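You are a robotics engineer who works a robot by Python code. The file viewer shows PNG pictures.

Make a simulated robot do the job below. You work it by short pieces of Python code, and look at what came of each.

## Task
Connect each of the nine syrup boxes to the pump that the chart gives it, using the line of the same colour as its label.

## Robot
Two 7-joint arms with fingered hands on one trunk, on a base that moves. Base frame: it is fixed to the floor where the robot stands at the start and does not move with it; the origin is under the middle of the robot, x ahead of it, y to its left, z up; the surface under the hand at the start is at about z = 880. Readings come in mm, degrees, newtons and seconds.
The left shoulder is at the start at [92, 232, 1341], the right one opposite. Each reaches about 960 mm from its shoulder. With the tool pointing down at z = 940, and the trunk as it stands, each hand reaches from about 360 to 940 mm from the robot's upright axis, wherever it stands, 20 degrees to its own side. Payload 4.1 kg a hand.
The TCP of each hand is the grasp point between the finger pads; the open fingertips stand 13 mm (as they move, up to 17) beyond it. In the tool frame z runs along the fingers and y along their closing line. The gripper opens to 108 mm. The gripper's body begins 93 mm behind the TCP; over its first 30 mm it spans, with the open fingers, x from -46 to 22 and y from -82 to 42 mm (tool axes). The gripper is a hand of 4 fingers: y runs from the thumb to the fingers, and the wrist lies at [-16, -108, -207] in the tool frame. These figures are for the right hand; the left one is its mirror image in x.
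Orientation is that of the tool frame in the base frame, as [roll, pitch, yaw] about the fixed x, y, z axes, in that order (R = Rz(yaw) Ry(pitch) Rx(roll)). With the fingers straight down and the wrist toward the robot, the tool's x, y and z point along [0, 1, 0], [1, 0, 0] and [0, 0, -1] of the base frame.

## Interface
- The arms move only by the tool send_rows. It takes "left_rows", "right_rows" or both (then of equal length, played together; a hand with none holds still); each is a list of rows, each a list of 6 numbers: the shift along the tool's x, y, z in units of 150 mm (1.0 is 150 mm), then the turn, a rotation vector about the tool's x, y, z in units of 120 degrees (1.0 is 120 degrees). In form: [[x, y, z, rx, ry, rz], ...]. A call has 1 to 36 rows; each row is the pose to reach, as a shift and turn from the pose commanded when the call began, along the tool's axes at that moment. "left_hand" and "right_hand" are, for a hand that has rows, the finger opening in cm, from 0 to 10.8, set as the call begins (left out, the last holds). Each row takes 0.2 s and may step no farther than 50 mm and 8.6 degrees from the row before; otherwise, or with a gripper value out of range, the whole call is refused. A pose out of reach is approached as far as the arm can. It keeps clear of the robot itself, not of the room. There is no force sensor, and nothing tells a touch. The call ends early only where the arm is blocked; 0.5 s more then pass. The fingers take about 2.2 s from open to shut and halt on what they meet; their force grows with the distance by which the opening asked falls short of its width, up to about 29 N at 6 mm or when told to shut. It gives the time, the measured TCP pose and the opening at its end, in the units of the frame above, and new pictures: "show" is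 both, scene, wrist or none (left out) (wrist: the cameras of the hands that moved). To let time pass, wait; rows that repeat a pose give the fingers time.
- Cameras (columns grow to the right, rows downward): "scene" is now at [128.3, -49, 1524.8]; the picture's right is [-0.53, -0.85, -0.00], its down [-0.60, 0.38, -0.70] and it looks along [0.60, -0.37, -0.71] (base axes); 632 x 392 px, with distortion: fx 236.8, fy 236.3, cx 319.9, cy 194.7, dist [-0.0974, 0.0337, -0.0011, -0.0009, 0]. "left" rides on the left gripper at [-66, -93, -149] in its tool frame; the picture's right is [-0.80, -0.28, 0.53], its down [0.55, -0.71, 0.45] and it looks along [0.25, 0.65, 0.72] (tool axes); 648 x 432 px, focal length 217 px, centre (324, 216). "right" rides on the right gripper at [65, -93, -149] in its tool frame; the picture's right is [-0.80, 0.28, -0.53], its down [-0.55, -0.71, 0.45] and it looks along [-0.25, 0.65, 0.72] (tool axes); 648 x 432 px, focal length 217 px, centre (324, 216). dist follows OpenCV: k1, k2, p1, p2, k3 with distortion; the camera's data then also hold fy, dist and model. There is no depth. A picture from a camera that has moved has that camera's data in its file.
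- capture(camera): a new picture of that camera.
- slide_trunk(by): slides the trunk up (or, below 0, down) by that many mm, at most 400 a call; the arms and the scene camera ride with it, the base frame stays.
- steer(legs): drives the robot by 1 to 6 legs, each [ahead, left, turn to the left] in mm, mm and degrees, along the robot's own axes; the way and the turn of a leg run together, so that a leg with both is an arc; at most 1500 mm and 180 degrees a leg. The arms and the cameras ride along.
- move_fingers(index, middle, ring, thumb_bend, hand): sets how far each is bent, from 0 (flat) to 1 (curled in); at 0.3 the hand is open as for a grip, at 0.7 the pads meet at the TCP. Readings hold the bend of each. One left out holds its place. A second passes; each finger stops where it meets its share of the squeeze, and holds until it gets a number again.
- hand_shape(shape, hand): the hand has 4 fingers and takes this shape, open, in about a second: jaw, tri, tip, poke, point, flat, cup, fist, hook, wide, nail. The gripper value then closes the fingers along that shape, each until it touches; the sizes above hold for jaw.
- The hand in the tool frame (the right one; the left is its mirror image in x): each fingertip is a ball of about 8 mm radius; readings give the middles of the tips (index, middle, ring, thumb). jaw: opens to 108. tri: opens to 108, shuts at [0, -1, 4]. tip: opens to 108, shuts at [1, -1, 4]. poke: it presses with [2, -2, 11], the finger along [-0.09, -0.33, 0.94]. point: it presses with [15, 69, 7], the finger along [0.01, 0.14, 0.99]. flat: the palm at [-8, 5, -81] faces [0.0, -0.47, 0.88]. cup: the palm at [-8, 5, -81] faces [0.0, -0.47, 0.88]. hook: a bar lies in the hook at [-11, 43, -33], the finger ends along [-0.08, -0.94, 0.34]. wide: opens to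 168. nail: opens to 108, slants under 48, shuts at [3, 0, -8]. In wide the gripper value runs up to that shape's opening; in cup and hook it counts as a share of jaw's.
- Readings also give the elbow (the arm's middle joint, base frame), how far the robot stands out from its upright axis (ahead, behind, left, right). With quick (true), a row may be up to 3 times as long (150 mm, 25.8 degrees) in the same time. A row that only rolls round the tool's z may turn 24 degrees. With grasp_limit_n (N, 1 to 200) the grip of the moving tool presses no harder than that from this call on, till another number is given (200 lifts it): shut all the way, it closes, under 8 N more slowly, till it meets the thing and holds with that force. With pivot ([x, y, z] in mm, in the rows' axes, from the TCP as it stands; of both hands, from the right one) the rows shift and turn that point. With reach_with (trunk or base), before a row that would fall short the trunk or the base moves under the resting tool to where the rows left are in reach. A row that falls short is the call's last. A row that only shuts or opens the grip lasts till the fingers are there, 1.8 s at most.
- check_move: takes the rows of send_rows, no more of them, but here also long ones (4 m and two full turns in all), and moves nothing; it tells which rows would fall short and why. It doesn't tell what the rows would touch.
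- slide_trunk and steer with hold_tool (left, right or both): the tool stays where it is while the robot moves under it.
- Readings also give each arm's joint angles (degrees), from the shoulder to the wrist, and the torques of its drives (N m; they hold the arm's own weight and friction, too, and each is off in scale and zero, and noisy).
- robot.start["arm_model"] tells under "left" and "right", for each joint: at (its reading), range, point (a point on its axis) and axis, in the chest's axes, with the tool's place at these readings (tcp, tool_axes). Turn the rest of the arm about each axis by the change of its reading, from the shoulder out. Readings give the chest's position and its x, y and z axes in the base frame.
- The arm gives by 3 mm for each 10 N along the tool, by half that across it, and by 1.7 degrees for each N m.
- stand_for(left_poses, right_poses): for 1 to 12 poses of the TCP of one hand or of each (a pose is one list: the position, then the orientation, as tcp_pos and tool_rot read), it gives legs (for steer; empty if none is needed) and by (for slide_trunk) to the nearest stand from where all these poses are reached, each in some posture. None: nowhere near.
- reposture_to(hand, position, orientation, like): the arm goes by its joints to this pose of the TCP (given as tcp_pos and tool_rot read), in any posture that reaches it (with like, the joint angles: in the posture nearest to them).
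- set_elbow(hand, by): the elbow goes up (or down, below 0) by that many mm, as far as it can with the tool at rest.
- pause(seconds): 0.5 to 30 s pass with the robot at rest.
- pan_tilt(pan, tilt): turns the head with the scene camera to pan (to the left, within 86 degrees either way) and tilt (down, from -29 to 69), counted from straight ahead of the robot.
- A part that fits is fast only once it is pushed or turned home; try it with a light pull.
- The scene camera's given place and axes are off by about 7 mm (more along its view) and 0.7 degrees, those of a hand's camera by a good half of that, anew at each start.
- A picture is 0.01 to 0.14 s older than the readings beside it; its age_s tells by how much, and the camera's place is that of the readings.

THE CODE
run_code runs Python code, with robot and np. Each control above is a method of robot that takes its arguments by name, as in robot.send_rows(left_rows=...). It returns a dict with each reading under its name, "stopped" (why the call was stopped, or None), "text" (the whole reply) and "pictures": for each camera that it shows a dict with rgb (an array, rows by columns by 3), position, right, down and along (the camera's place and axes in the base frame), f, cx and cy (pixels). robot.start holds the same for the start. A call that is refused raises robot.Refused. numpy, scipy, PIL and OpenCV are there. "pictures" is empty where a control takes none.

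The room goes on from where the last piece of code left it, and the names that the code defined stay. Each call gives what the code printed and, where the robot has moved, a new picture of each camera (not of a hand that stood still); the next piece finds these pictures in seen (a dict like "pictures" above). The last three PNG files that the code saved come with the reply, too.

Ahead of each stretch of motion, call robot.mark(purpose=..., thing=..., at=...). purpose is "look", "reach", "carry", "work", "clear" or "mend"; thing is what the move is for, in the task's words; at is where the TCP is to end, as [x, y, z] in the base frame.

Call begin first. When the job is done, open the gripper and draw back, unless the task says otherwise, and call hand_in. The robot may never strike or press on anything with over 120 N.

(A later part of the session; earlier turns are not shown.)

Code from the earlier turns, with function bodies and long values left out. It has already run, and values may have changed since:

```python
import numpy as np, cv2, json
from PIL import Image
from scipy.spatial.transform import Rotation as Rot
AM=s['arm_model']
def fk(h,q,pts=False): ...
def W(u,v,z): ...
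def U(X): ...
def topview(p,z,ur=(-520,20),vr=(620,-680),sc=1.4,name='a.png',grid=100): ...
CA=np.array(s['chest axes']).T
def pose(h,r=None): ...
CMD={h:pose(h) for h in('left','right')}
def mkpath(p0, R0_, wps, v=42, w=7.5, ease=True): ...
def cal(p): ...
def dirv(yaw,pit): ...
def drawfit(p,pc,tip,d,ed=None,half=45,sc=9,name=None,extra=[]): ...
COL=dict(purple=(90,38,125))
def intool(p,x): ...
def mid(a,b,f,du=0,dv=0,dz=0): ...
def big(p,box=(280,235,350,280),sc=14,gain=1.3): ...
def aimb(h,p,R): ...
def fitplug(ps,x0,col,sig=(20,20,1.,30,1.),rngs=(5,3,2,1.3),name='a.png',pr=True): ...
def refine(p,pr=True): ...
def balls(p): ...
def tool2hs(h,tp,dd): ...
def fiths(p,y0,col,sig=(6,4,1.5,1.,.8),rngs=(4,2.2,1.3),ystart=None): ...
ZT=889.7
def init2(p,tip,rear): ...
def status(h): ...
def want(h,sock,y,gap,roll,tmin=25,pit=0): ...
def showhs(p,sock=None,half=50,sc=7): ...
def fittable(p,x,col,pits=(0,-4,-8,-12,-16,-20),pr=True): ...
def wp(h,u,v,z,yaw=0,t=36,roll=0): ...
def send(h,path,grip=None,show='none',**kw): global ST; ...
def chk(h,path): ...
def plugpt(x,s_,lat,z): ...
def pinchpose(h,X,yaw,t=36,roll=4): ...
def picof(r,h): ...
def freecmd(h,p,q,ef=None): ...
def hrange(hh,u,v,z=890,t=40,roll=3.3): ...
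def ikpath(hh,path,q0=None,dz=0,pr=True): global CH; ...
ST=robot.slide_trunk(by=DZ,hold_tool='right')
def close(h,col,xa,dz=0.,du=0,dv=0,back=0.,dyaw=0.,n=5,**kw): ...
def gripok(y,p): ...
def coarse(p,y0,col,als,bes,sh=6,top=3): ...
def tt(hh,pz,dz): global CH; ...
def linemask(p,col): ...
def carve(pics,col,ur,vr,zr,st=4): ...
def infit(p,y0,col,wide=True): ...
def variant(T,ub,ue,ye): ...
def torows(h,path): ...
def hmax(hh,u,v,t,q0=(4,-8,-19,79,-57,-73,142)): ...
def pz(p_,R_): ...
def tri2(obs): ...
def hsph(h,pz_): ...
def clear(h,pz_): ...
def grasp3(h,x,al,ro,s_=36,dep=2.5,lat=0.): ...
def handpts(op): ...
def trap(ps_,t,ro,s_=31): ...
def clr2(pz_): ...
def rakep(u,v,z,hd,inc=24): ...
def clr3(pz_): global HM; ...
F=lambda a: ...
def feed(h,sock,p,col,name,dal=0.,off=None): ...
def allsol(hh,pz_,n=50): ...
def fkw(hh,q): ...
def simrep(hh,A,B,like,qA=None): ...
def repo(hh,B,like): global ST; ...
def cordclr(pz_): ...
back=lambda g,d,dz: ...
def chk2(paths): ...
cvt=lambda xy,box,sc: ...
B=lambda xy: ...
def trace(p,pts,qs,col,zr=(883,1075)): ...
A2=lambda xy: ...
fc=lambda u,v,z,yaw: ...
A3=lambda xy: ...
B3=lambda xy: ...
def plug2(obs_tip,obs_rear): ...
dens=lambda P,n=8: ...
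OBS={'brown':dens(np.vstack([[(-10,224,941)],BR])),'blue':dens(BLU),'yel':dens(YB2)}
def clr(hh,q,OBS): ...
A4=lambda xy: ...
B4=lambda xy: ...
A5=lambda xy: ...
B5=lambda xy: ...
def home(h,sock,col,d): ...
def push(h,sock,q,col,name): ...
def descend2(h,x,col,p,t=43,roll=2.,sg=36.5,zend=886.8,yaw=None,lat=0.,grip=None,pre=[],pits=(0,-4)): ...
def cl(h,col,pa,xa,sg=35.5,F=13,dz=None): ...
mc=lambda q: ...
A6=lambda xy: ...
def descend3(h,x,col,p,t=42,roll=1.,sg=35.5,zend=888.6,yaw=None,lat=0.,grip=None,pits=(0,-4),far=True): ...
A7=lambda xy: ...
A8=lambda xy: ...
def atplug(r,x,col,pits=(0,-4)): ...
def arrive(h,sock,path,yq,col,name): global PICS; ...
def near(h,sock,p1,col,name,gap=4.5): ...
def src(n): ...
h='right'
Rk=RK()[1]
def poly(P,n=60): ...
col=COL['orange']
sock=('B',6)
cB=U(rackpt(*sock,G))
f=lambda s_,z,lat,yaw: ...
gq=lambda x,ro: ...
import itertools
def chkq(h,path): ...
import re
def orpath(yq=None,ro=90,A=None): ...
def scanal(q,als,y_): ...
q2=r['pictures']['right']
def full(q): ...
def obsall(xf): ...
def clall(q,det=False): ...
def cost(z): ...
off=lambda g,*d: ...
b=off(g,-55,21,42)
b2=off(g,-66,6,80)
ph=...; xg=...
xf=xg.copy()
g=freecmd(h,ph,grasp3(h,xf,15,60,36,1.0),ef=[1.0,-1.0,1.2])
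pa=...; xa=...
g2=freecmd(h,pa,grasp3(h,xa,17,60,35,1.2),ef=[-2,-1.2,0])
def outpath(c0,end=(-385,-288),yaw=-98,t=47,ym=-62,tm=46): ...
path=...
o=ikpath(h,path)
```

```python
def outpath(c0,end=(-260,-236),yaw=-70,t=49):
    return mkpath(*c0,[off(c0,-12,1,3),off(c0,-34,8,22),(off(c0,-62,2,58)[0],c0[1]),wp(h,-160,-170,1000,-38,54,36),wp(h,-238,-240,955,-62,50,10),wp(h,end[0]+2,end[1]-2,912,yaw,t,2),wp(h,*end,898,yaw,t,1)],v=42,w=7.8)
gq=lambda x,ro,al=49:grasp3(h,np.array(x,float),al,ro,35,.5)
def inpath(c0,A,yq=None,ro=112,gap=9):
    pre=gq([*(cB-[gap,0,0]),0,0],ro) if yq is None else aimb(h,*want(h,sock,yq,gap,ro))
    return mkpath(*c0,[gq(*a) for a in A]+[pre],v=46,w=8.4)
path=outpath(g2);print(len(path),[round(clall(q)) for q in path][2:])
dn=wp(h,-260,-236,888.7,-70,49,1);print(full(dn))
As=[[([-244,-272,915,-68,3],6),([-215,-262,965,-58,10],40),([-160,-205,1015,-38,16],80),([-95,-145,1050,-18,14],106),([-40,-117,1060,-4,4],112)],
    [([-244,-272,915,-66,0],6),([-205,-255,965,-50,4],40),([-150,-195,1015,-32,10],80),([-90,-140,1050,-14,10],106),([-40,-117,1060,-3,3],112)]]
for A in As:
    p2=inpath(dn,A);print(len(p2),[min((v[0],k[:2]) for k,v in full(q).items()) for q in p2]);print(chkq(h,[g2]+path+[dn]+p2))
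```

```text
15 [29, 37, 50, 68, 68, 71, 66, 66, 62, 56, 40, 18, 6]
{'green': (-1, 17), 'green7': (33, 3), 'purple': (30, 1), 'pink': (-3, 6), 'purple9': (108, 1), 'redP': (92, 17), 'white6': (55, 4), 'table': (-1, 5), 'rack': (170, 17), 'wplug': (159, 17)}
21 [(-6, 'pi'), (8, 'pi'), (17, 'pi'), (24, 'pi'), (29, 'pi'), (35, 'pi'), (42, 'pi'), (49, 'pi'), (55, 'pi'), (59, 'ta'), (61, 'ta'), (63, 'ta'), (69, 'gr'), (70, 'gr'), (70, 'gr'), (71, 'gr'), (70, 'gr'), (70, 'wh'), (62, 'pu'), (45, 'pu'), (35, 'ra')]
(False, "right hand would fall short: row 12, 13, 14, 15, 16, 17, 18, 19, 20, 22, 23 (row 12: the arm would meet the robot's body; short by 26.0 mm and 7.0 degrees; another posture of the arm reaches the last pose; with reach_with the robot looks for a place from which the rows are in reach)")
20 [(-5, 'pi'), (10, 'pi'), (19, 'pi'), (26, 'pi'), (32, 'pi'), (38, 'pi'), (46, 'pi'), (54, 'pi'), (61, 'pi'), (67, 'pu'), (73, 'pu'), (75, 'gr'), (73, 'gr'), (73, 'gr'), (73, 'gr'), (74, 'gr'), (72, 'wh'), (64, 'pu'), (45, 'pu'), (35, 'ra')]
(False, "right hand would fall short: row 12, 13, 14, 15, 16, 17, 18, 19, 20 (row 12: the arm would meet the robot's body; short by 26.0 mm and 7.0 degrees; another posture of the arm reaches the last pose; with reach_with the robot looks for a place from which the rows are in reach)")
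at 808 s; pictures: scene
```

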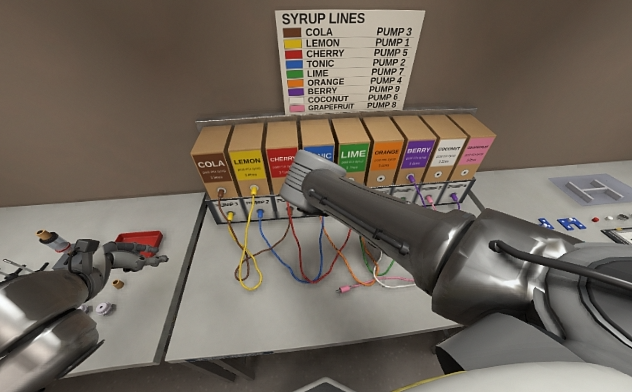

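```python
OBS['pink']=poly([(-10,-336,941),(-50,-336,940),(-110,-327,920),(-180,-303,893),(-250,-288,886),(-305,-280,890),(-335,-262,886),(-343,-240,885),(-325,-195,890),(-300,-130,886),(-290,-60,886)],80)
sub={k:OBS[k] for k in('green','green7','purple','pink','purple9','redP','white6')}
print(OBS['green7'][::6].round(), 'shoulder',U([92,-232,1441]))
def outp(c0,end,yaw,t,m):
    return mkpath(*c0,[off(c0,-12,1,3),off(c0,-34,8,22),(off(c0,-60,2,56)[0],c0[1])]+[wp(h,*a) for a in m]+[wp(h,end[0],end[1],918,yaw,t,3),wp(h,*end,898,yaw,t,1)],v=42,w=7.8)
C=[((-135,-146),18,49,[(-135,-130,975,5,52,28)]),((-150,-140),25,49,[(-145,-130,975,8,52,28)]),((-240,-190),-40,49,[(-170,-165,990,-25,52,30)]),((-250,-215),-50,47,[(-170,-175,990,-30,52,30)]),((-235,-185),-20,49,[(-165,-160,990,-15,52,30)]),((-235,-185),10,49,[(-165,-170,990,-5,52,30)])]
for end,yaw,t,m in C:
    path=outp(g2,end,yaw,t,m);dn=wp(h,*end,888.7,yaw,t,1);ok,tx=chkq(h,[g2]+path+[dn]);print(end,yaw,len(path),ok,re.findall(r'row.*?degrees',tx)[:1],{k:v for k,v in full(dn).items() if v[0]<25 and k!='table'})
```

```text
[[ -10. -224.  941.]
 [ -49. -222.  938.]
 [ -86. -209.  928.]
 [-127. -189.  914.]
 [-170. -160.  900.]
 [-221. -126.  890.]
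 [-259.  -91.  887.]] shoulder [-602.2  -32.  1441. ]
(-135, -146) 18 12 True [] {'green7': (-4, 6), 'white6': (7, 2)}
(-150, -140) 25 12 True [] {'green7': (-6, 6), 'white6': (10, 2)}
(-240, -190) -40 12 False ['row 11 (row 11: joint 3 at its end (1 is at the shoulder); short by 9.0 mm and 3.0 degrees'] {'green7': (14, 2), 'pink': (-2, 13)}
(-250, -215) -50 13 False ['row 11, 12, 13, 14, 15 (row 11: joint 3 at its end (1 is at the shoulder); short by 23.0 mm and 6.0 degrees'] {'pink': (0, 13)}
(-235, -185) -20 11 False ["row 11, 12, 13 (row 11: the arm would meet the robot's body; short by 17.0 mm and 4.0 degrees"] {'green7': (17, 2), 'pink': (4, 13)}
(-235, -185) 10 12 True [] {'pink': (18, 3)}
at 808 s; pictures: scene
```

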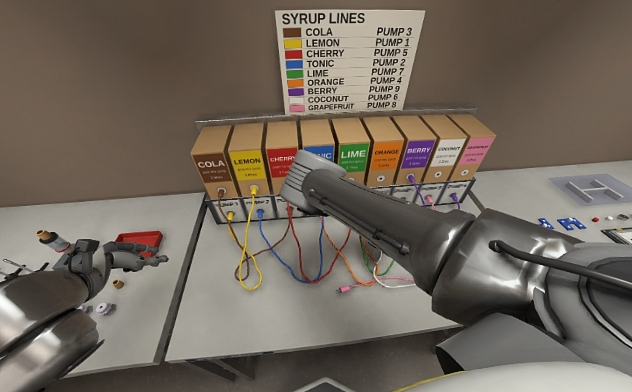

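```python
END=(-236,-187);YW=0;TT=50
mids=[(-150,-160,1000,-25,54,38),(-215,-245,975,-25,52,18),(-236,-215,940,-10,50,6)]
path=outp(g2,END,YW,TT,mids);dn=wp(h,*END,888.7,YW,TT,1);print(len(path),[min((v[0],k[:2]) for k,v in full(q).items()) for q in path][2:]);print(chkq(h,[g2]+path+[dn]),{k:v for k,v in full(dn).items() if v[0]<25})
gq=lambda x,ro,al=50:grasp3(h,np.array(x,float),al,ro,35,.5)
As=[[([-200,-187,915,-5,3],8),([-180,-175,965,-22,12],45),([-140,-150,1015,-24,18],85),([-85,-126,1050,-13,13],108),([-40,-115,1060,-3,3],112)]]
for A in As:
    p2=inpath(dn,A);print(len(p2),[min((v[0],k[:2]) for k,v in full(q).items()) for q in p2]);print(chkq(h,[g2]+path+[dn]+p2))
```

```text
14 [(29, 'wh'), (42, 'wh'), (67, 'gr'), (69, 'gr'), (52, 'pu'), (50, 'pu'), (54, 'pu'), (54, 'pu'), (51, 'pu'), (38, 'ta'), (22, 'ta'), (9, 'ta')]
(True, 'every row is in reach') {'pink': (9, 14), 'table': (-1, 5)}
19 [(8, 'ta'), (20, 'pi'), (23, 'pi'), (25, 'pi'), (25, 'pi'), (27, 'pi'), (31, 'pi'), (36, 'pi'), (42, 'pi'), (49, 'pi'), (51, 'gr'), (51, 'gr'), (59, 'gr'), (65, 'gr'), (64, 'wh'), (65, 'wh'), (63, 'pu'), (46, 'pu'), (35, 'ra')]
(False, 'right hand would fall short: row 31 (row 31: joint 3, 6 at its end (1 is at the shoulder); short by 8.0 mm and 4.0 degrees; another posture of the arm reaches the last pose; with reach_with the robot looks for a place from which the rows are in reach)')
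at 808 s; pictures: scene
```

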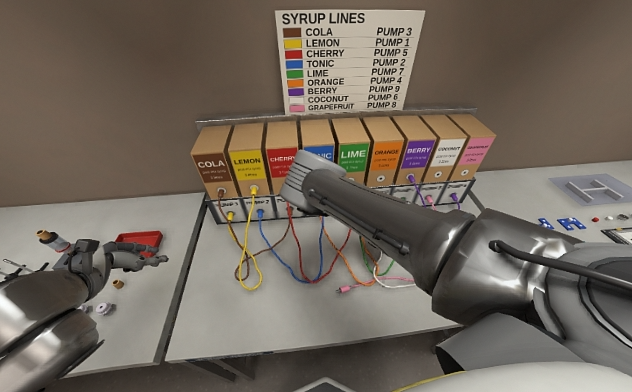

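```python
r=send(h,[g2,g2]);r=send(h,[g2]*4,grip=0,show='wrist',grasp_limit_n=13);status(h)
Rb=picof(r,h);refine(Rb,False);y=fiths(Rb,[17,0,35,Rb['tips'][[0,3],1].mean()-.5,1.],col,sig=(5,6,3,.5,1.5));print(y,Rb['score'],'hrel',y[4]+Rb['tips'][[0,3],2].mean()*.8-3.2)
Image.fromarray(showhs(Rb,half=40,sc=7)).save('b.png')
```

```text
r 2 rows err [-2.6 -1.6 -0.4] open 32.6 q [ 80  -3 147  96   5 -47  11]
r 4 rows err [-4.  -1.8 -0.6] open 11.5 q [ 80  -3 147  96   5 -47  11]
pinch [-25.9 -85.3 932.2] [[1.9, 13.3, 4.1], [-10.1, -2.8, -61.5], [-26.9, -5.8, -69.4], [0.3, -14.3, 2.9]] [18.78, 5.72, -7.46, 0.29, 1.19, -1.49, -0.13] t 811.2
[21.1  4.4 36.  -1.8 -2.8] 49.16535830959998 hrel -3.1888895143861595
at 811 s; pictures: scene, right, b.png
```

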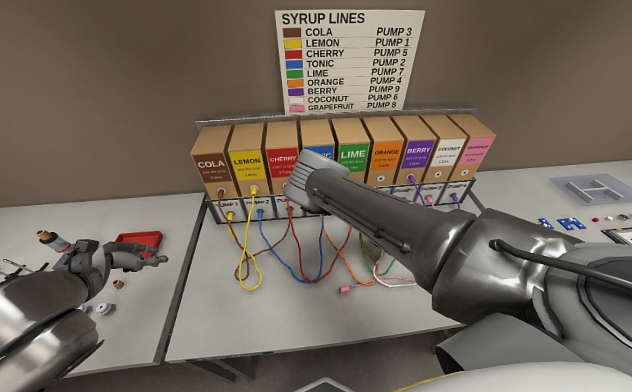

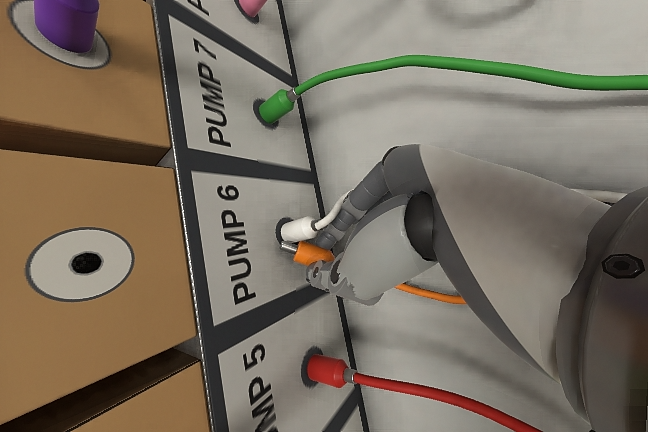

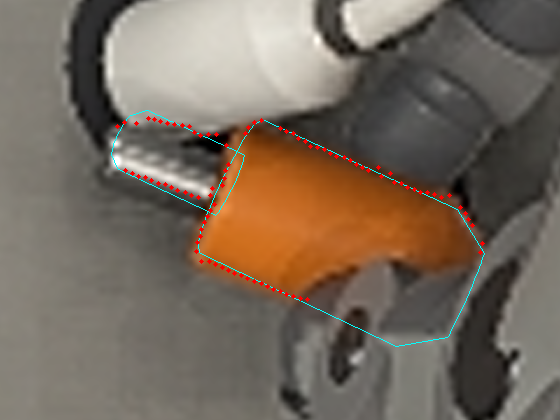

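```python
for al in(6,10,14,18):
    qq=dict(Rb);yy=fiths(qq,[al,0,36,Rb['tips'][[0,3],1].mean()-.5,-2],col,sig=(.3,6,3,.4,2.5));print(yy,round(qq['score']))
    if al==10: Image.fromarray(np.hstack([showhs(qq,half=40,sc=7),big(Rb,(275,222,355,282),7,1.4)])).save('b.png')
print(clall(pose(h),True))
```

```text
[ 6.  -0.3 34.7 -1.4 -5.3] 41
[10.   0.5 35.4 -1.5 -4.6] 48
[14.   1.5 36.1 -1.3 -4.4] 62
[18.   2.4 36.2 -1.1 -4.3] 60
{'or': (3, 0), 'orl': (11, 0), 'wplug': (10, 6), 'white6': (7, 12), 'table': 9, 'rack': 18}
at 811 s; pictures: b.png
```

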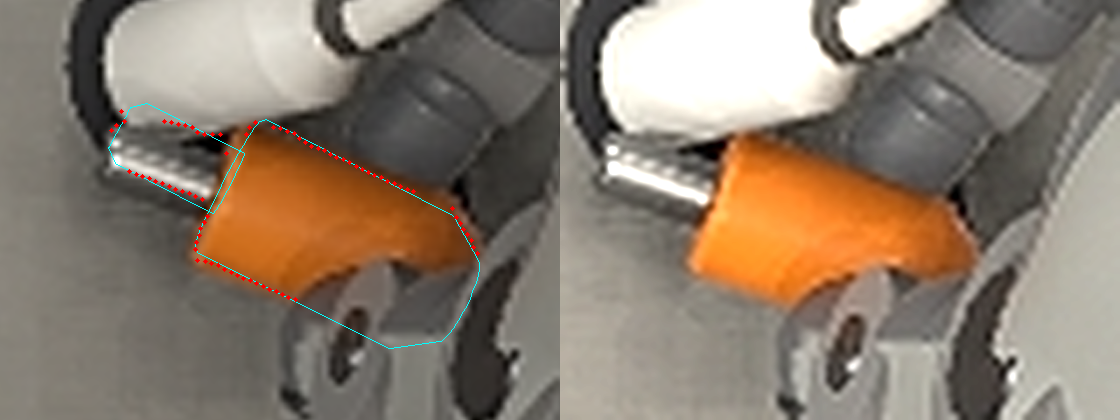

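```python
al=np.radians(15);outw=CMD[h][1]@np.array([-np.sin(al),0,np.cos(al)]);print(outw@Rk)
c0=CMD[h];c1=(c0[0]+outw*5.5+dirv(*xa[3:])*0.5,c0[1])
r=send(h,[c0,c0,mid(c0,c1,.6),c1],grip=2.9,show='wrist');pa=picof(r,h);refine(pa,False);status(h)
xa=fitplug([pa],xa,col,sig=(2,2,2,5,5),rngs=(4,2.5,1.5,1.3),name=None);pa['yy']=tool2hs(h,*intool(pa,xa));print(pa['yy'])
Image.fromarray(drawfit(pa,cal(pa),W(*xa[:3]),dirv(*xa[3:]),half=50,sc=7,extra=balls(pa))).save('a.png')
```

```text
[ 0.8  0.4 -0.4]
r 4 rows err [-1.1 -3.   1.2] open 27.7 q [ 80  -3 146  94   6 -46  11]
pinch [-18.2 -84.5 932.1] [[-1.0, 24.1, 4.9], [-9.1, -5.9, -51.1], [-26.7, -8.1, -60.3], [-1.2, -22.7, 3.1]] [16.61, 6.43, -6.84, 0.59, 1.0, -1.02, 0.05] t 813.1
plug [  -3.  -107.   952.2  -44.3   34. ] med 0.08 n 130
[16.3  0.8 35.1 -1.2  4.9]
at 813 s; pictures: scene, right, a.png
```

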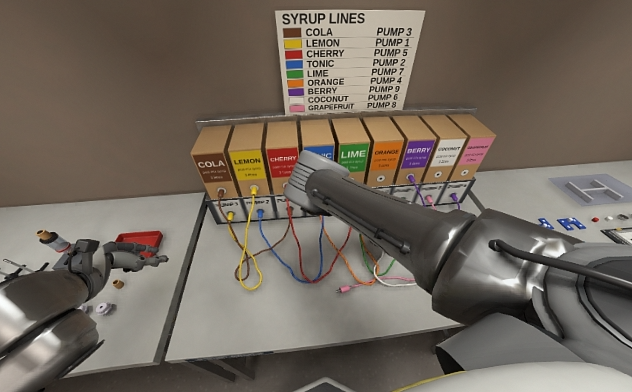

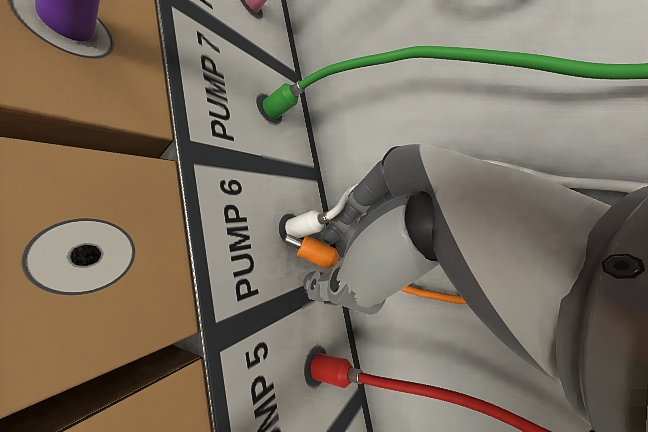

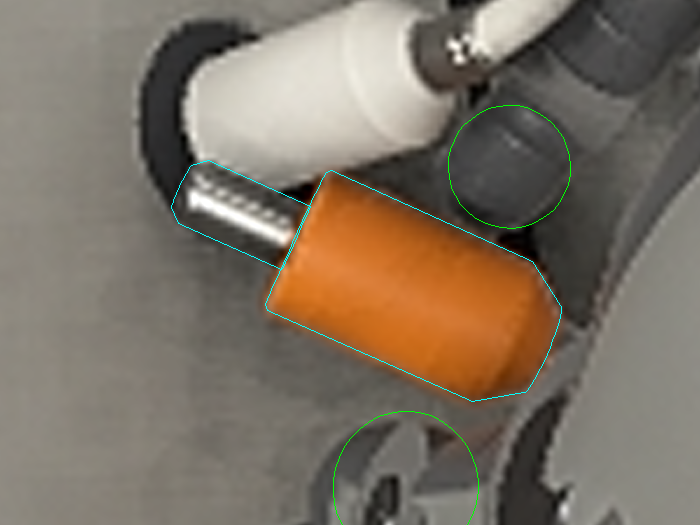

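```python
c1=(CMD[h][0]-outw*2.5,CMD[h][1])
r=send(h,[c1]);r=send(h,[c1]*4,grip=0,show='wrist',grasp_limit_n=13);status(h)
Rb=picof(r,h);refine(Rb,False);y=fiths(Rb,[16,0,35,Rb['tips'][[0,3],1].mean()-.5,1.],col,sig=(3,6,3,.4,2.5));print(y,Rb['score'],'hrel',y[4]+Rb['tips'][[0,3],2].mean()*.8-3.2)
Image.fromarray(showhs(Rb,half=40,sc=7)).save('b.png')
```

```text
r 1 rows err [-1.7 -3.1  1.3] open 30.6 q [ 80  -4 146  95   6 -46  11]
r 4 rows err [-3.  -2.6 -0.1] open 10.8 q [ 80  -4 146  95   6 -47  11]
pinch [-22.1 -85.1 931.9] [[1.1, 13.4, 4.3], [-8.6, -2.5, -63.2], [-27.2, -5.8, -69.7], [0.5, -15.9, 2.5]] [18.18, 6.1, -7.01, 0.58, 1.15, -1.31, -0.1] t 816.1
[17.8  1.  35.7 -1.9  1.5] 87.66286554530016 hrel 1.001050125780102
at 816 s; pictures: scene, right, b.png
```

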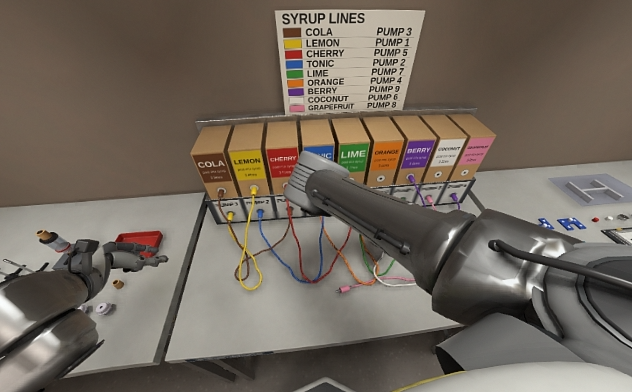

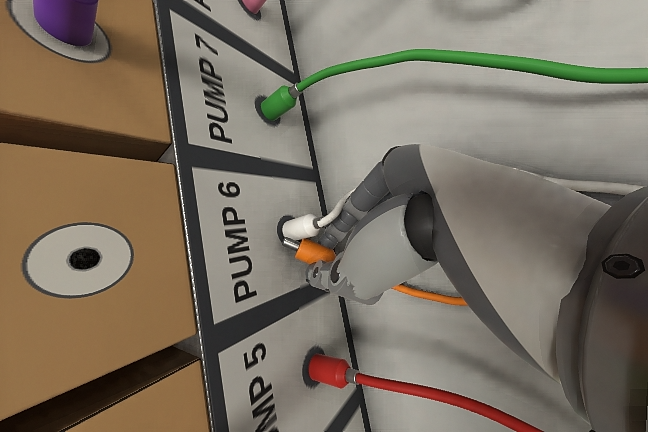

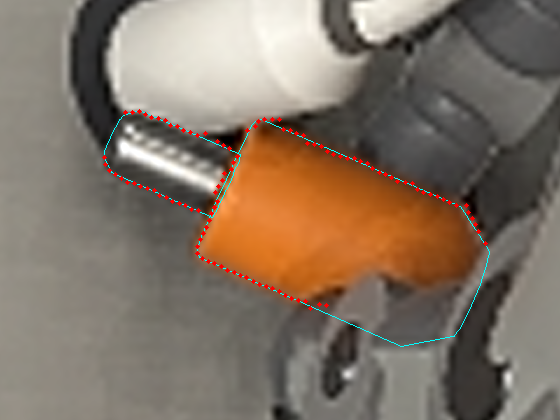

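```python
c0=CMD[h]
path=mkpath(*c0,[off(c0,-13,3,3),off(c0,-34,11,22),(off(c0,-62,4,56)[0],c0[1])]+[wp(h,*a) for a in mids]+[wp(h,*END,915,YW,TT,3),wp(h,*END,900,YW,TT,1)],v=42,w=7.8)+[wp(h,*END,894,YW,TT,1),wp(h,*END,890,YW,TT,1)]
if chk(h,path):
    robot.mark(purpose='mend',thing='orange line: level its plug on the table for a new pinch',at=list(map(float,path[-1][0])))
    r=send(h,path,show='both');status(h);Rb=picof(r,h);refine(Rb,False)
    y=infit(Rb,np.array([48,0,35.5,Rb['tips'][[0,3],1].mean()-.5,0.5]),col);print(y,Rb['alts'],'hrel',y[4]+Rb['tips'][[0,3],2].mean()*.8-3.2)
    Image.fromarray(showhs(Rb,half=40,sc=7)).save('b.png')
```

```text
16 every row is in reach
r 16 rows err [ 0.  -1.7 -0.1] open 10.5 q [ 67 -16 146 118  32 -50 -32]
pinch [-236.  -188.7  889.9] [[1.1, 13.4, 4.3], [-8.6, -2.5, -63.2], [-26.7, -2.8, -70.9], [0.5, -15.9, 2.5]] [10.44, 3.4, -3.97, 5.73, 0.37, -0.06, 0.02] t 819.8
[29.7 -0.6 36.5 -0.3  0.3] [(61, 36.4), (75, 29.7), (62, 40.2)] hrel -0.1933064889275089
at 820 s; pictures: scene, right, b.png
```

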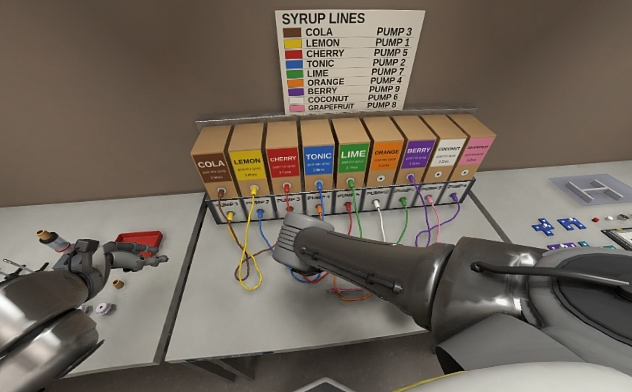

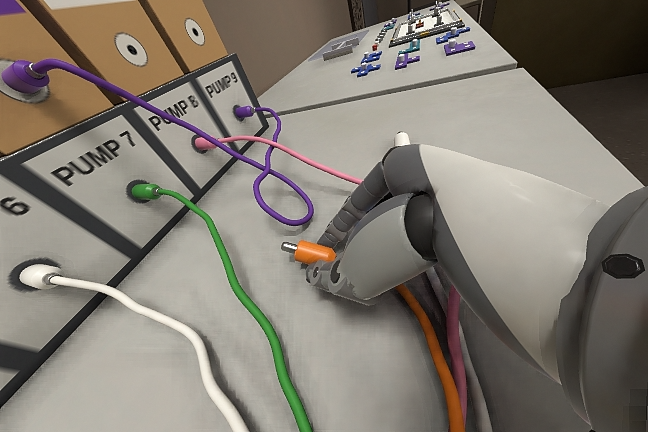

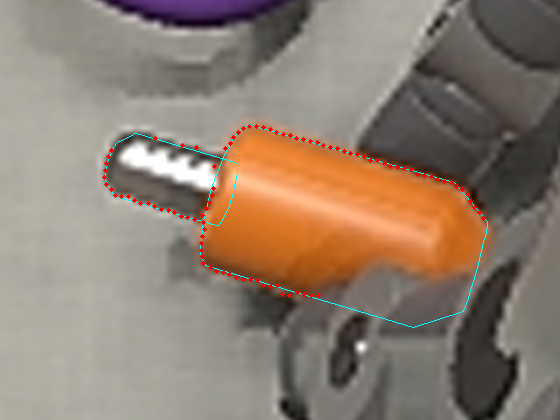

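```python
r=send(h,[CMD[h]]*3,grip=3.0,show='wrist');status(h);pa=picof(r,h);refine(pa,False)
Image.fromarray(big(pa,(255,215,365,300),9,1.2)).save('b.png')
```

```text
r 3 rows err [-0.3 -1.8 -0. ] open 26.5 q [ 67 -16 146 118  33 -50 -32]
pinch [-236.3 -188.8  890. ] [[0.5, 21.9, 5.1], [-9.3, -4.8, -51.7], [-26.4, -8.3, -59.7], [-1.3, -22.0, 2.6]] [10.56, 2.84, -3.71, 5.84, 0.16, -0.25, 0.02] t 823.4
at 824 s; pictures: scene, right, b.png
```

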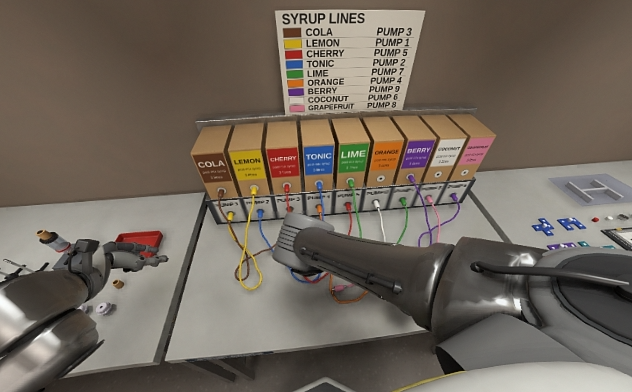

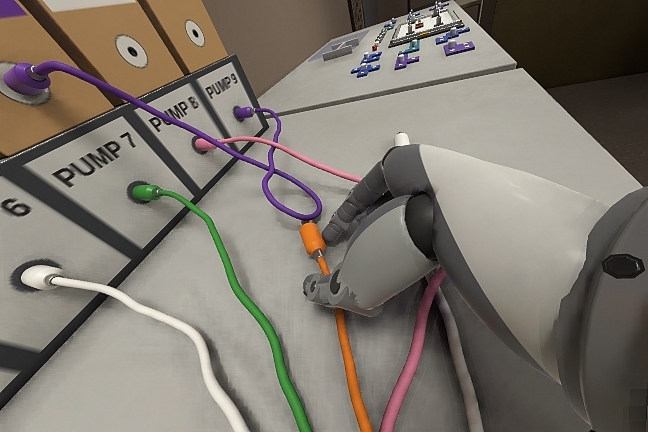

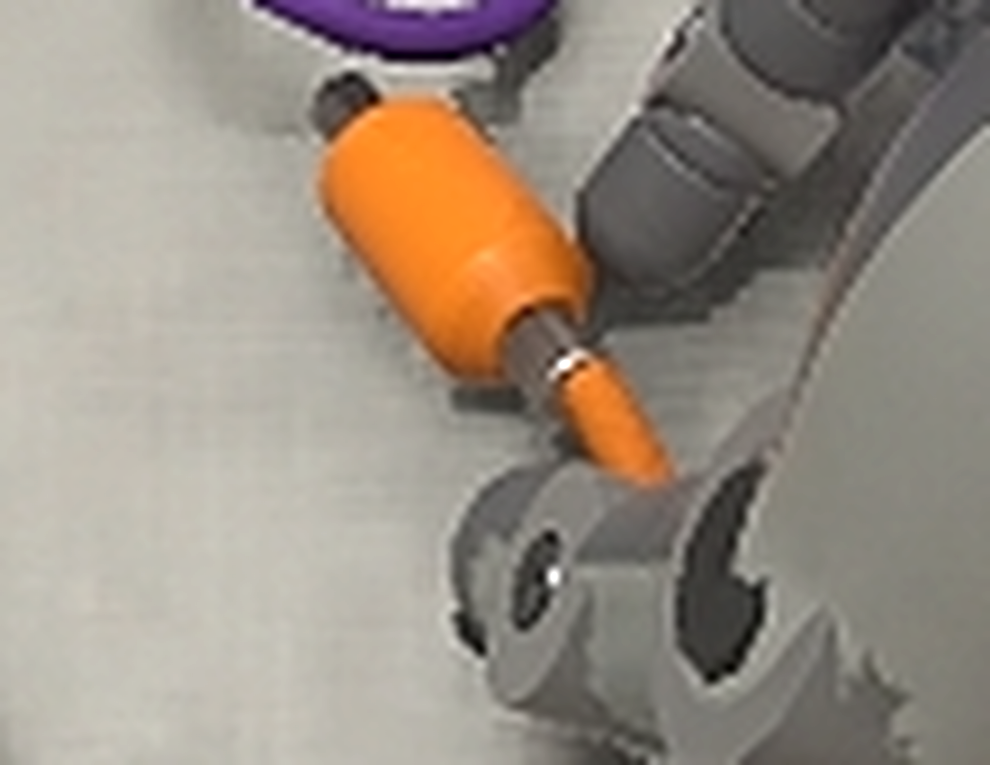

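```python
bx=(255,215,365,300)
x0=init2(pa,cvt((335,85),bx,9),cvt((545,330),bx,9));xa=fitplug([pa],x0,col,sig=(20,20,.5,30,1),name=None);xa=fittable(pa,xa,col,pits=(0,-4,-8));print(xa,[U(plugpt(xa,s_,0,ZT)).round() for s_ in(35,55)])
Image.fromarray(drawfit(pa,cal(pa),W(*xa[:3]),dirv(*xa[3:]),half=50,sc=7,extra=balls(pa))).save('a.png')
topview(cal(pa),886,ur=(-360,-60),vr=(-40,-420),sc=3.2,name='b.png',grid=50)
pu=trace(pa,[(60,66),(100,88),(150,114),(200,140),(240,157),(280,174),(305,190),(320,208),(305,218),(280,208),(266,190),(270,170),(276,145)],[ph,q2],COL['purple'])
```

```text
plug [-191.1 -222.5  890.   -40.5   -0.1] med 0.07 n 95
[(0, 85), (-4, 74), (-8, 67)]
[-190.9 -222.7  889.7  -40.5   -0. ] [array([-217., -200.,  890.]), array([-233., -187.,  890.])]
[([-72, -221, 1056], 1.0)]
[([-5862, 3066, 930], 1.0), ([-5809, 3036, 931], 1.0), ([-5729, 2990, 932], 1.0)]
[([358, -537, 963], 1.0), ([255, -469, 974], 0.9), ([-111, -228, 1013], 0.8)]
[([-124, -243, 981], 0.9), ([-162, -213, 992], 0.4)]
[([-142, -257, 952], 1.3), ([-124, -274, 944], 1.0), ([-158, -242, 960], 0.8)]
[([-144, -300, 900], 1.0), ([-134, -312, 892], 1.0), ([-178, -258, 928], 0.6)]
[]
[]
[([-201, -234, 889], 1.8)]
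[([-167, -244, 893], 1.9), ([-201, -210, 926], 0.8), ([-188, -223, 914], 0.7)]
[([-157, -250, 914], 1.4), ([-194, -213, 944], 0.9), ([-179, -228, 932], 0.6)]
[([-133, -299, 908], 1.0), ([-147, -283, 918], 1.0), ([-174, -251, 938], 0.7)]
[]
at 824 s; pictures: a.png, b.png
```

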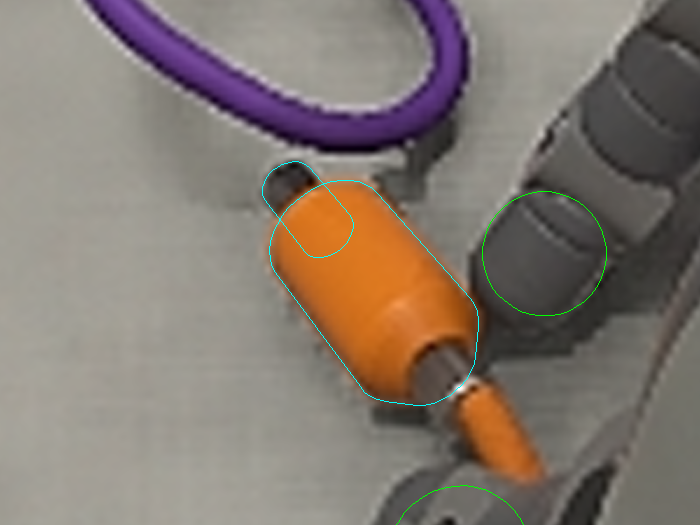

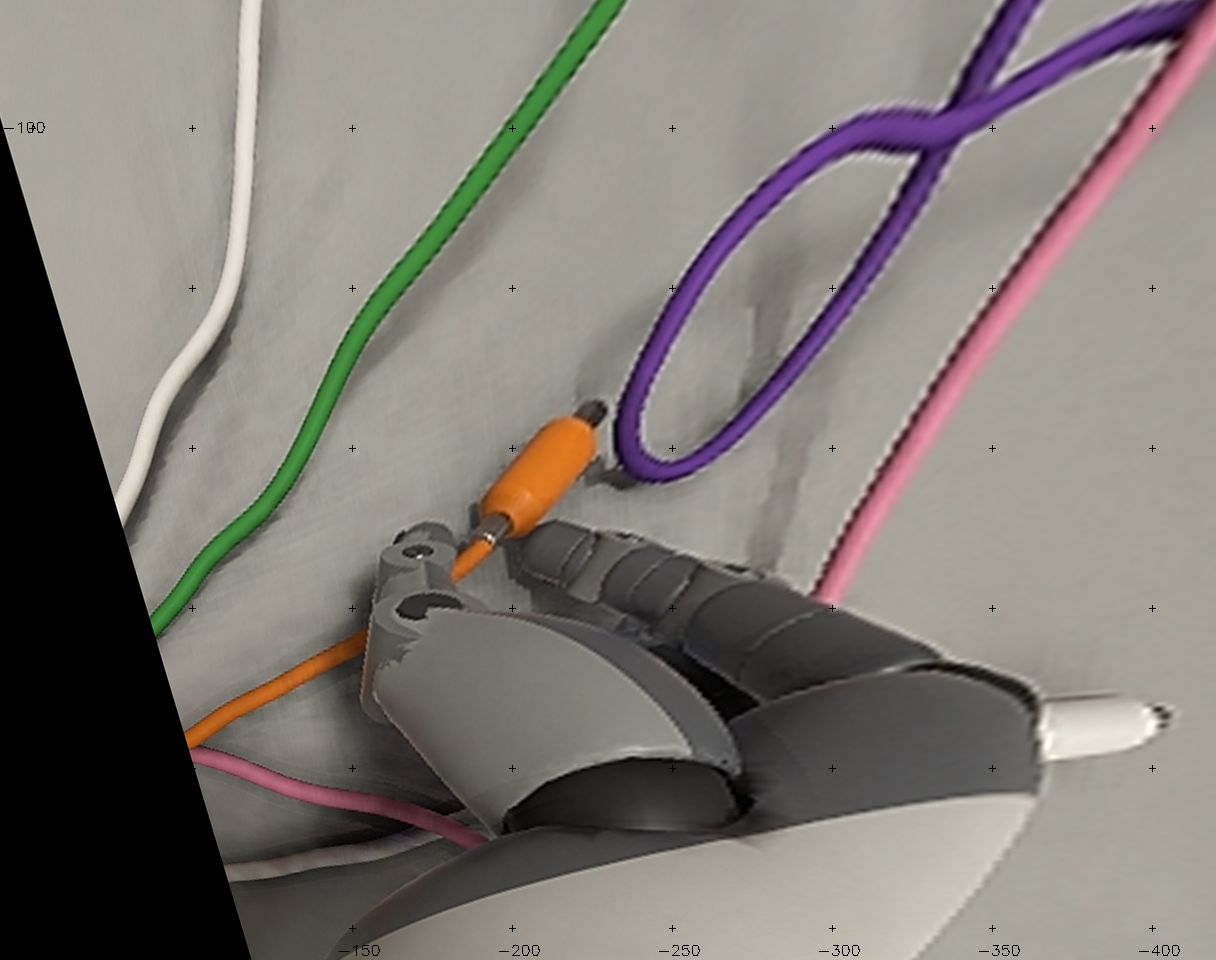

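```python
CH=np.array(ST['chest position']);rg=np.array(AM[h]['range'])
def manifold(pz,q0,n=90,step=-3.):
    p=CA.T@(pz[0]-CH);R=CA.T@pz[1];q=np.array(q0,float);out=[];prev=None
    for k in range(n):
        for it in range(25 if k==0 else 4):
            pp,RR,P,A=fk(h,q,True);e=np.r_[(p-pp)/300,Rot.from_matrix(R@RR.T).as_rotvec()];J=np.vstack([np.cross(A,pp-P).T/300,A.T]);q+=np.degrees(np.linalg.pinv(J)@(e*min(1,.3/max(np.linalg.norm(e),1e-9))))
        nv=np.linalg.svd(J)[2][-1]
        if prev is None: nv*=np.sign(nv[2])*np.sign(step)
        elif nv@prev<0: nv=-nv
        prev=nv;out.append((q.copy(),U(CH+CA@P[3])));q=q+nv*abs(step)
    return out
for nm,pz in(('here',CMD[h]),('hover',pinchpose(h,plugpt(xa,45,0,915),-25,48,1)),('pick',pinchpose(h,plugpt(xa,35,0,889),-40,48,1))):
    print(nm);o=manifold(pz,ST['right_joint angles'],80)
    for q_,e_ in o[::8]: print('  ',q_.round().astype(int),e_.round())
print(U(ST['right_elbow']),U(ST['chest position']))
```

```text
here
   [ 67 -15 146 117  32 -50 -32] [-355.  179. 1228.]
   [ 60 -24 133 117  28 -41 -18] [-408.  204. 1200.]
   [ 52 -30 119 116  21 -35  -4] [-455.  214. 1175.]
   [ 44 -34 106 114  12 -30  10] [-495.  214. 1155.]
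   [ 35 -36  94 112   2 -26  25] [-530.  208. 1138.]
   [ 26 -37  82 110  -9 -23  40] [-560.  198. 1123.]
   [ 18 -37  71 108 -20 -22  56] [-588.  185. 1109.]
   [  9 -35  61 106 -32 -21  72] [-616.  167. 1096.]
   [  1 -32  50 104 -42 -23  89] [-645.  143. 1082.]
   [ -7 -27  38 102 -50 -26 104] [-677.  106. 1069.]
hover
   [ 80 -14 152 116  39 -21 -35] [-328.  201. 1300.]
   [ 77 -19 144 114  25 -14 -19] [-351.  217. 1282.]
   [ 75 -22 139 111  11 -10  -2] [-367.  224. 1270.]
   [ 73 -23 136 108  -5  -6  15] [-377.  228. 1262.]
   [ 72 -24 135 104 -21  -3  32] [-382.  229. 1256.]
   [ 72 -24 136 101 -38   0  49] [-384.  229. 1254.]
   [ 72 -24 139  99 -54   3  66] [-381.  227. 1255.]
   [ 74 -21 146  97 -71   9  80] [-367.  220. 1264.]
   [ 78 -14 157  96 -85  19  88] [-332.  199. 1288.]
   [ 81  -3 171  96 -95  32  88] [-288.  156. 1318.]
pick
   [ 74 -19 142 107  56   4 -40] [-358.  213. 1266.]
   [ 75 -18 141 104  39   6 -24] [-349.  208. 1272.]
   [ 76 -16 142 101  21   8  -8] [-341.  202. 1277.]
   [ 77 -14 144  97   4  10   8] [-331.  194. 1283.]
   [ 78 -11 147  94 -13  13  23] [-319.  184. 1290.]
   [ 79  -8 153  90 -31  18  37] [-304.  170. 1300.]
   [ 80  -3 161  87 -48  24  49] [-286.  149. 1312.]
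   [ 81   4 171  85 -64  32  59] [-264.  115. 1327.]
   [ 81  13 183  84 -78  43  64] [-244.   68. 1340.]
   [ 79  23 196  84 -91  54  66] [-231.    9. 1348.]
[-356.4  175.  1228.1] [-748.1  170.5 1419.1]
at 824 s; pictures: none, as the robot has not moved
```

```python
xo=xa.copy()
def pickpath(yaw,t,p=pa):
    f=lambda s_,z,yw,lat=0:freecmd(h,p,pinchpose(h,plugpt(xo,s_,lat,z),yw,t,1),ef=[0,-1.5,0])
    return mkpath(*CMD[h],[f(56,899,-6,1),f(48,901,yaw*.7)],v=30,w=8,ease=False)+[f(40,896,yaw),f(35.5,891,yaw),f(35,888.8,yaw)]
for yaw,t in((-40,50),(-36,50),(-32,50),(-40,46),(-36,46)):
    pp_=pickpath(yaw,t);ok,tx=chkq(h,pp_);print(yaw,t,len(pp_),ok,re.findall(r'row.*?degrees',tx)[:1],{k:v for k,v in full(pp_[-1]).items() if v[0]<25})
```

```text
-40 50 7 False ["row 2, 3, 4, 5, 6, 7 (row 2: the arm would meet the robot's body; short by 2.0 mm and 6.0 degrees"] {'green7': (8, 2), 'pink': (7, 14), 'table': (0, 5)}
-36 50 7 False ["row 2, 3, 4, 5, 6, 7 (row 2: the arm would meet the robot's body; short by 2.0 mm and 5.0 degrees"] {'green7': (10, 2), 'pink': (6, 14), 'table': (0, 5)}
-32 50 6 False ["row 2, 3, 4, 5, 6 (row 2: the arm would meet the robot's body; short by 3.0 mm and 7.0 degrees"] {'green7': (12, 2), 'pink': (6, 14), 'table': (0, 5)}
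-40 46 7 True [] {'green7': (9, 2), 'pink': (13, 14), 'table': (0, 5)}
-36 46 7 True [] {'green7': (11, 2), 'pink': (13, 14), 'table': (0, 5)}
at 824 s; pictures: scene
```

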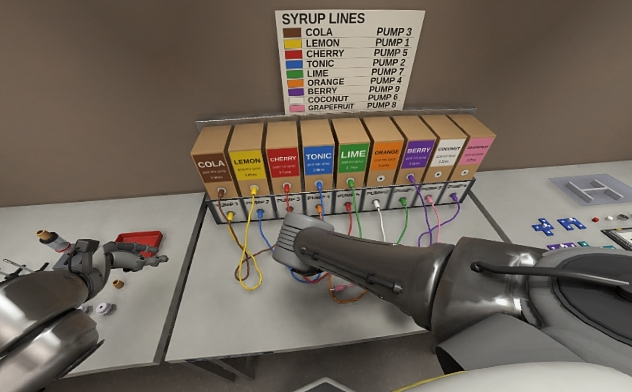

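```python
def pickpath(yaw,t,p=pa):
    f=lambda s_,z,yw,tt_=t:freecmd(h,p,pinchpose(h,plugpt(xo,s_,0,z),yw,tt_,1),ef=[0,-1.5,0])
    return mkpath(*CMD[h],[f(56,899,-6,47),f(48,901,yaw*.7,45)],v=30,w=8,ease=False)+[f(40,896,yaw,(t+45)/2),f(35.5,891,yaw),f(35,888.8,yaw)]
for t in(47,48,49,50):
    pp_=pickpath(-39,t);ok,tx=chkq(h,pp_);print(t,len(pp_),ok,re.findall(r'row.*?degrees',tx)[:1])
pp_=pickpath(-39,47);gq=lambda x,ro,al=47:grasp3(h,np.array(x,float),al,ro,35,.5)
good=[]
for r2,p2_,y3,p3,ro in itertools.product((40,),(0,10),(-30,-18),(5,15),(105,112)):
    A=[([-196,-222,918,-39,0],6),([-185,-210,965,-36,p2_],r2),([-150,-175,1012,y3,p3],80),([-92,-135,1048,y3*.45,p3*.7],ro-6),([-40,-116,1060,-3,2],ro)]
    p2=inpath(pp_[-1],A,ro=ro);fin=gq([*(cB+[14,0,0]),0,0],ro);ok,tx=chkq(h,pp_+p2+[fin]);print(r2,p2_,y3,p3,ro,len(p2),ok,re.findall(r'row.*?degrees',tx)[:1],min(mc(q) for q in p2[2:]))
    if ok: good.append((A,ro))
```

```text
47 7 True []
48 7 True []
49 7 True []
50 7 False ["row 6 (row 6: the arm would meet the robot's body; short by 3.0 mm and 1.0 degrees"]
40 0 -30 5 105 17 False ['row 9, 10, 11, 12, 13, 14 (row 9: joint 3 at its end (1 is at the shoulder); short by 19.0 mm and 6.0 degrees'] 34
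40 0 -30 5 112 18 False ['row 9, 10, 11, 12, 13, 14, 15 (row 9: joint 3 at its end (1 is at the shoulder); short by 20.0 mm and 6.0 degrees'] 31
40 0 -30 15 105 18 False ['row 9, 10, 11, 12, 13 (row 9: joint 3 at its end (1 is at the shoulder); short by 19.0 mm and 6.0 degrees'] 34
40 0 -30 15 112 19 False ['row 9, 10, 11, 12, 13, 14, 15, 16 (row 9: joint 3 at its end (1 is at the shoulder); short by 20.0 mm and 6.0 degrees'] 31
40 0 -18 5 105 17 False ['row 9, 10, 11, 12, 13, 14 (row 9: joint 3 at its end (1 is at the shoulder); short by 20.0 mm and 6.0 degrees'] 34
40 0 -18 5 112 18 False ['row 9, 10, 11, 12 (row 9: joint 3 at its end (1 is at the shoulder); short by 18.0 mm and 6.0 degrees'] 31
40 0 -18 15 105 18 False ['row 9, 10, 11, 12 (row 9: joint 3 at its end (1 is at the shoulder); short by 20.0 mm and 6.0 degrees'] 34
40 0 -18 15 112 18 False ['row 9, 10, 11, 22 (row 9: joint 3 at its end (1 is at the shoulder); short by 18.0 mm and 6.0 degrees'] 31
40 10 -30 5 105 17 False ['row 9, 10 (row 9: joint 3 at its end (1 is at the shoulder); short by 18.0 mm and 6.0 degrees'] 34
40 10 -30 5 112 18 False ['row 9, 10, 11 (row 9: joint 3 at its end (1 is at the shoulder); short by 18.0 mm and 6.0 degrees'] 31
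40 10 -30 15 105 18 False ['row 9 (row 9: joint 3 at its end (1 is at the shoulder); short by 18.0 mm and 6.0 degrees'] 34
40 10 -30 15 112 19 False ['row 9 (row 9: joint 3 at its end (1 is at the shoulder); short by 16.0 mm and 6.0 degrees'] 31
40 10 -18 5 105 17 False ['row 9, 10 (row 9: joint 3 at its end (1 is at the shoulder); short by 18.0 mm and 6.0 degrees'] 34
40 10 -18 5 112 18 False ['row 9 (row 9: joint 3 at its end (1 is at the shoulder); short by 16.0 mm and 6.0 degrees'] 31
40 10 -18 15 105 18 False ['row 9, 10 (row 9: joint 3 at its end (1 is at the shoulder); short by 16.0 mm and 6.0 degrees'] 34
40 10 -18 15 112 19 True [] 31
at 824 s; pictures: scene
```

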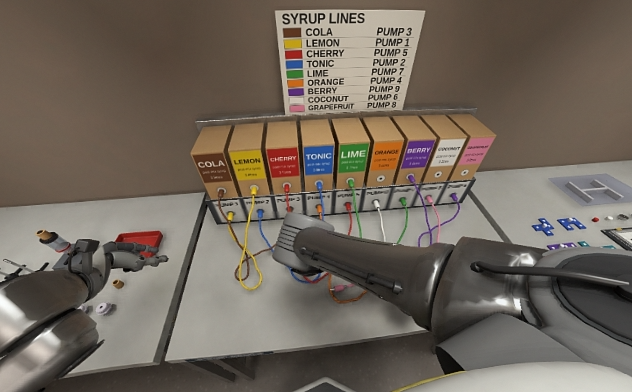

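```python
for t in(44,48,52): print(t,tt(h,pinchpose(h,plugpt(xo,35,0,889),-39,t,1),0))
for a in((-240,-200,935,0,40,20),(-240,-215,950,20,42,20),(-230,-220,960,0,40,40),(-240,-250,950,10,40,20),(-230,-215,950,-10,30,25)):
    pz=wp(h,*a);o=manifold(pz,ST['right_joint angles'],110,-2.5);Q=np.array([q_ for q_,e_ in o]);k=np.argmax(Q[:,2]<25) if (Q[:,2]<25).any() else len(Q)
    print(a,'min j2',Q[:k,1].min().round(),'min|j6|',abs(Q[:k,5]).min().round(),Q[min(k,len(Q)-1)].round(),o[min(k,len(Q)-1)][1].round(),mc(pz))
```

```text
44 [  2 -12  22  87 -67 -79 149] e0 m11
48 [  0 -11  19  86 -69 -78 154] e0 m12
52 [ -1 -10  17  84 -71 -78 160] e0 m12
(-240, -200, 935, 0, 40, 20) min j2 -28.0 min|j6| 63.0 [-13.  -8.  24. 120. -16. -69.  96.] [-685.  -12. 1041.] 38
(-240, -215, 950, 20, 42, 20) min j2 -19.0 min|j6| 68.0 [-18.   3.  25. 123.   8. -68.  81.] [-707.  -96. 1048.] 48
(-230, -220, 960, 0, 40, 40) min j2 -15.0 min|j6| 79.0 [-17.   9.  24. 123.  15. -80. 110.] [-688. -133. 1052.] 48
(-240, -250, 950, 10, 40, 20) min j2 -17.0 min|j6| 70.0 [-18.   6.  24. 121.   2. -70.  92.] [-702. -112. 1050.] 48
(-230, -215, 950, -10, 30, 25) min j2 -22.0 min|j6| 52.0 [ -7.  -1.  24. 120. -12. -89. 103.] [-637.  -55. 1036.] 48
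at 824 s; pictures: none, as the robot has not moved
```

```python
pz=wp(h,-235,-222,962,0,40,42)
path=mkpath(*CMD[h],[wp(h,-238,-190,912,0,47,5),pz]);print([mc(q) for q in path])
if chk(h,path):
    robot.mark(purpose='mend',thing='orange line: bring the elbow down for the new pick',at=list(map(float,pz[0])))
    r=send(h,path,grip=3.1);print(r['right_elbow'])
    r=robot.set_elbow(hand=h,by=-260);ST=r;print(r['stopped'],r['right_elbow'],np.round(r['right_joint angles']),(pose(h)[0]-CMD[h][0])@Rk,r['text'][:300])
```

```text
[13, 27, 38, 47, 54, 54, 53, 52]
8 every row is in reach
r 8 rows err [-0.1 -0.7 -0.7] open 31.4 q [ 72  13 138 115 -28 -83  -2]
[448.6, -273.6, 1296.6]
None [295.4, -164.6, 1109.5] [ 38. -13.  92. 120.  -7. -95.  45.] [ 1.7 -0.9 -0.1] time_s: 828.4
left_tcp_pos: [538.7, 222.6, 1138.4]
left_tool_rot: [-166.1, 43.3, 134.1]
left_opening: 31.5
left_shape: tip
left_bend: [0.58, 0.93, 0.95, 0.59]
left_fingertips: [[0.1, 22.7, 4.5], [9.0, -3.3, -51.8], [27.0, -7.6, -59.8], [1.8, -24.2, 3.4]]
left_joint angles: [12.4, 59.3, -35.7, 139.5,
at 828 s; pictures: scene, right
```

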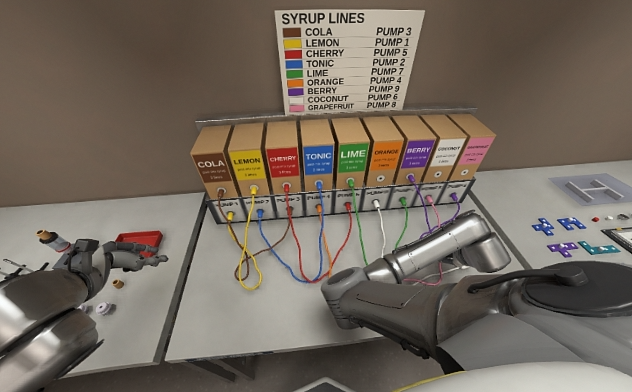

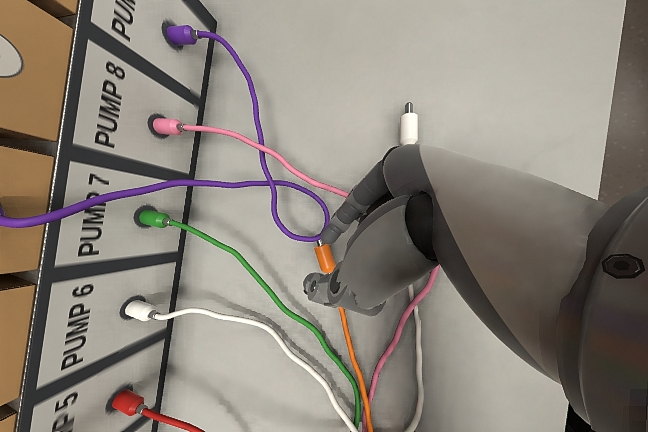

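```python
print('\n'.join(l for l in r['text'].split('\n') if not l.startswith(('left_','right_','chest'))))
o=manifold(pose(h),ST['right_joint angles'],60,-2.5)
for q_,e_ in o[::6]: print('  ',q_.round().astype(int),W(*e_).round())
```

```text
time_s: 828.4
right hand out of reach, approached as far as the arm can: row 1
trunk travel left (down, up): [-925.0, 15.0]
robot x, y, heading: [-1.8, 0.6, -0.2]
stands out: [577.0, 289.0, 633.0, 588.0]
head pan, tilt: [-21.9, 45.0]
   [ 37 -12  92 119  -7 -94  45] [ 295. -162. 1111.]
   [ 30 -13  83 120  -3 -95  53] [ 256. -162. 1088.]
   [ 22 -13  74 121   0 -94  61] [ 216. -167. 1068.]
   [ 14 -12  65 121   4 -93  69] [ 174. -178. 1053.]
   [  7 -10  56 122   7 -92  77] [ 132. -194. 1042.]
   [ -1  -6  47 122  10 -90  86] [  89. -216. 1036.]
   [ -7  -1  39 123  14 -87  94] [  46. -245. 1036.]
   [-13   4  31 123  16 -83 103] [   7. -279. 1043.]
   [-18  11  24 123  19 -79 112] [ -28. -318. 1057.]
   [-23  19  18 123  20 -75 121] [ -57. -361. 1078.]
at 828 s; pictures: none, as the robot has not moved
```

```python
def pickpath(yaw,t,p=pa):
    f=lambda s_,z,yw,tt_=t,ro=1:aimb(h,*pinchpose(h,plugpt(xo,s_,0,z),yw,tt_,ro))
    return mkpath(*CMD[h],[f(55,925,yaw*.7,t-3,10),f(46,908,yaw,t-1,2)],v=36,w=8,ease=True)+[f(40,898,yaw),f(35.5,891,yaw),f(35,888.8,yaw)]
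for t in(44,48):
    pp_=pickpath(-39,t);print(t,chkq(h,pp_))
for a in((-235,-250,965,10,40,50),(-220,-270,975,10,38,55),(-235,-290,970,20,38,45)):
    pz=wp(h,*a);o=manifold(pz,ST['right_joint angles'],90,-2.5);Q=np.array([q_ for q_,e_ in o]);k=np.argmax(Q[:,2]<25) if (Q[:,2]<25).any() else len(Q)
    print(a,'min j2',Q[:k,1].min().round(),'max elbow y',max(W(*e_)[1] for q_,e_ in o[:k]).round(),mc(pz))
```

```text
44 (False, 'right hand would fall short: row 8, 9, 10, 11, 12 (row 8: joint 3 at its end (1 is at the shoulder); short by 8.0 mm and 7.0 degrees; another posture of the arm reaches the last pose; with reach_with the robot looks for a place from which the rows are in reach)')
48 (True, 'every row is in reach')
(-235, -250, 965, 10, 40, 50) min j2 -2.0 max elbow y -241.0 49
(-220, -270, 975, 10, 38, 55) min j2 5.0 max elbow y -283.0 43
(-235, -290, 970, 20, 38, 45) min j2 6.0 max elbow y -294.0 57
at 828 s; pictures: scene
```

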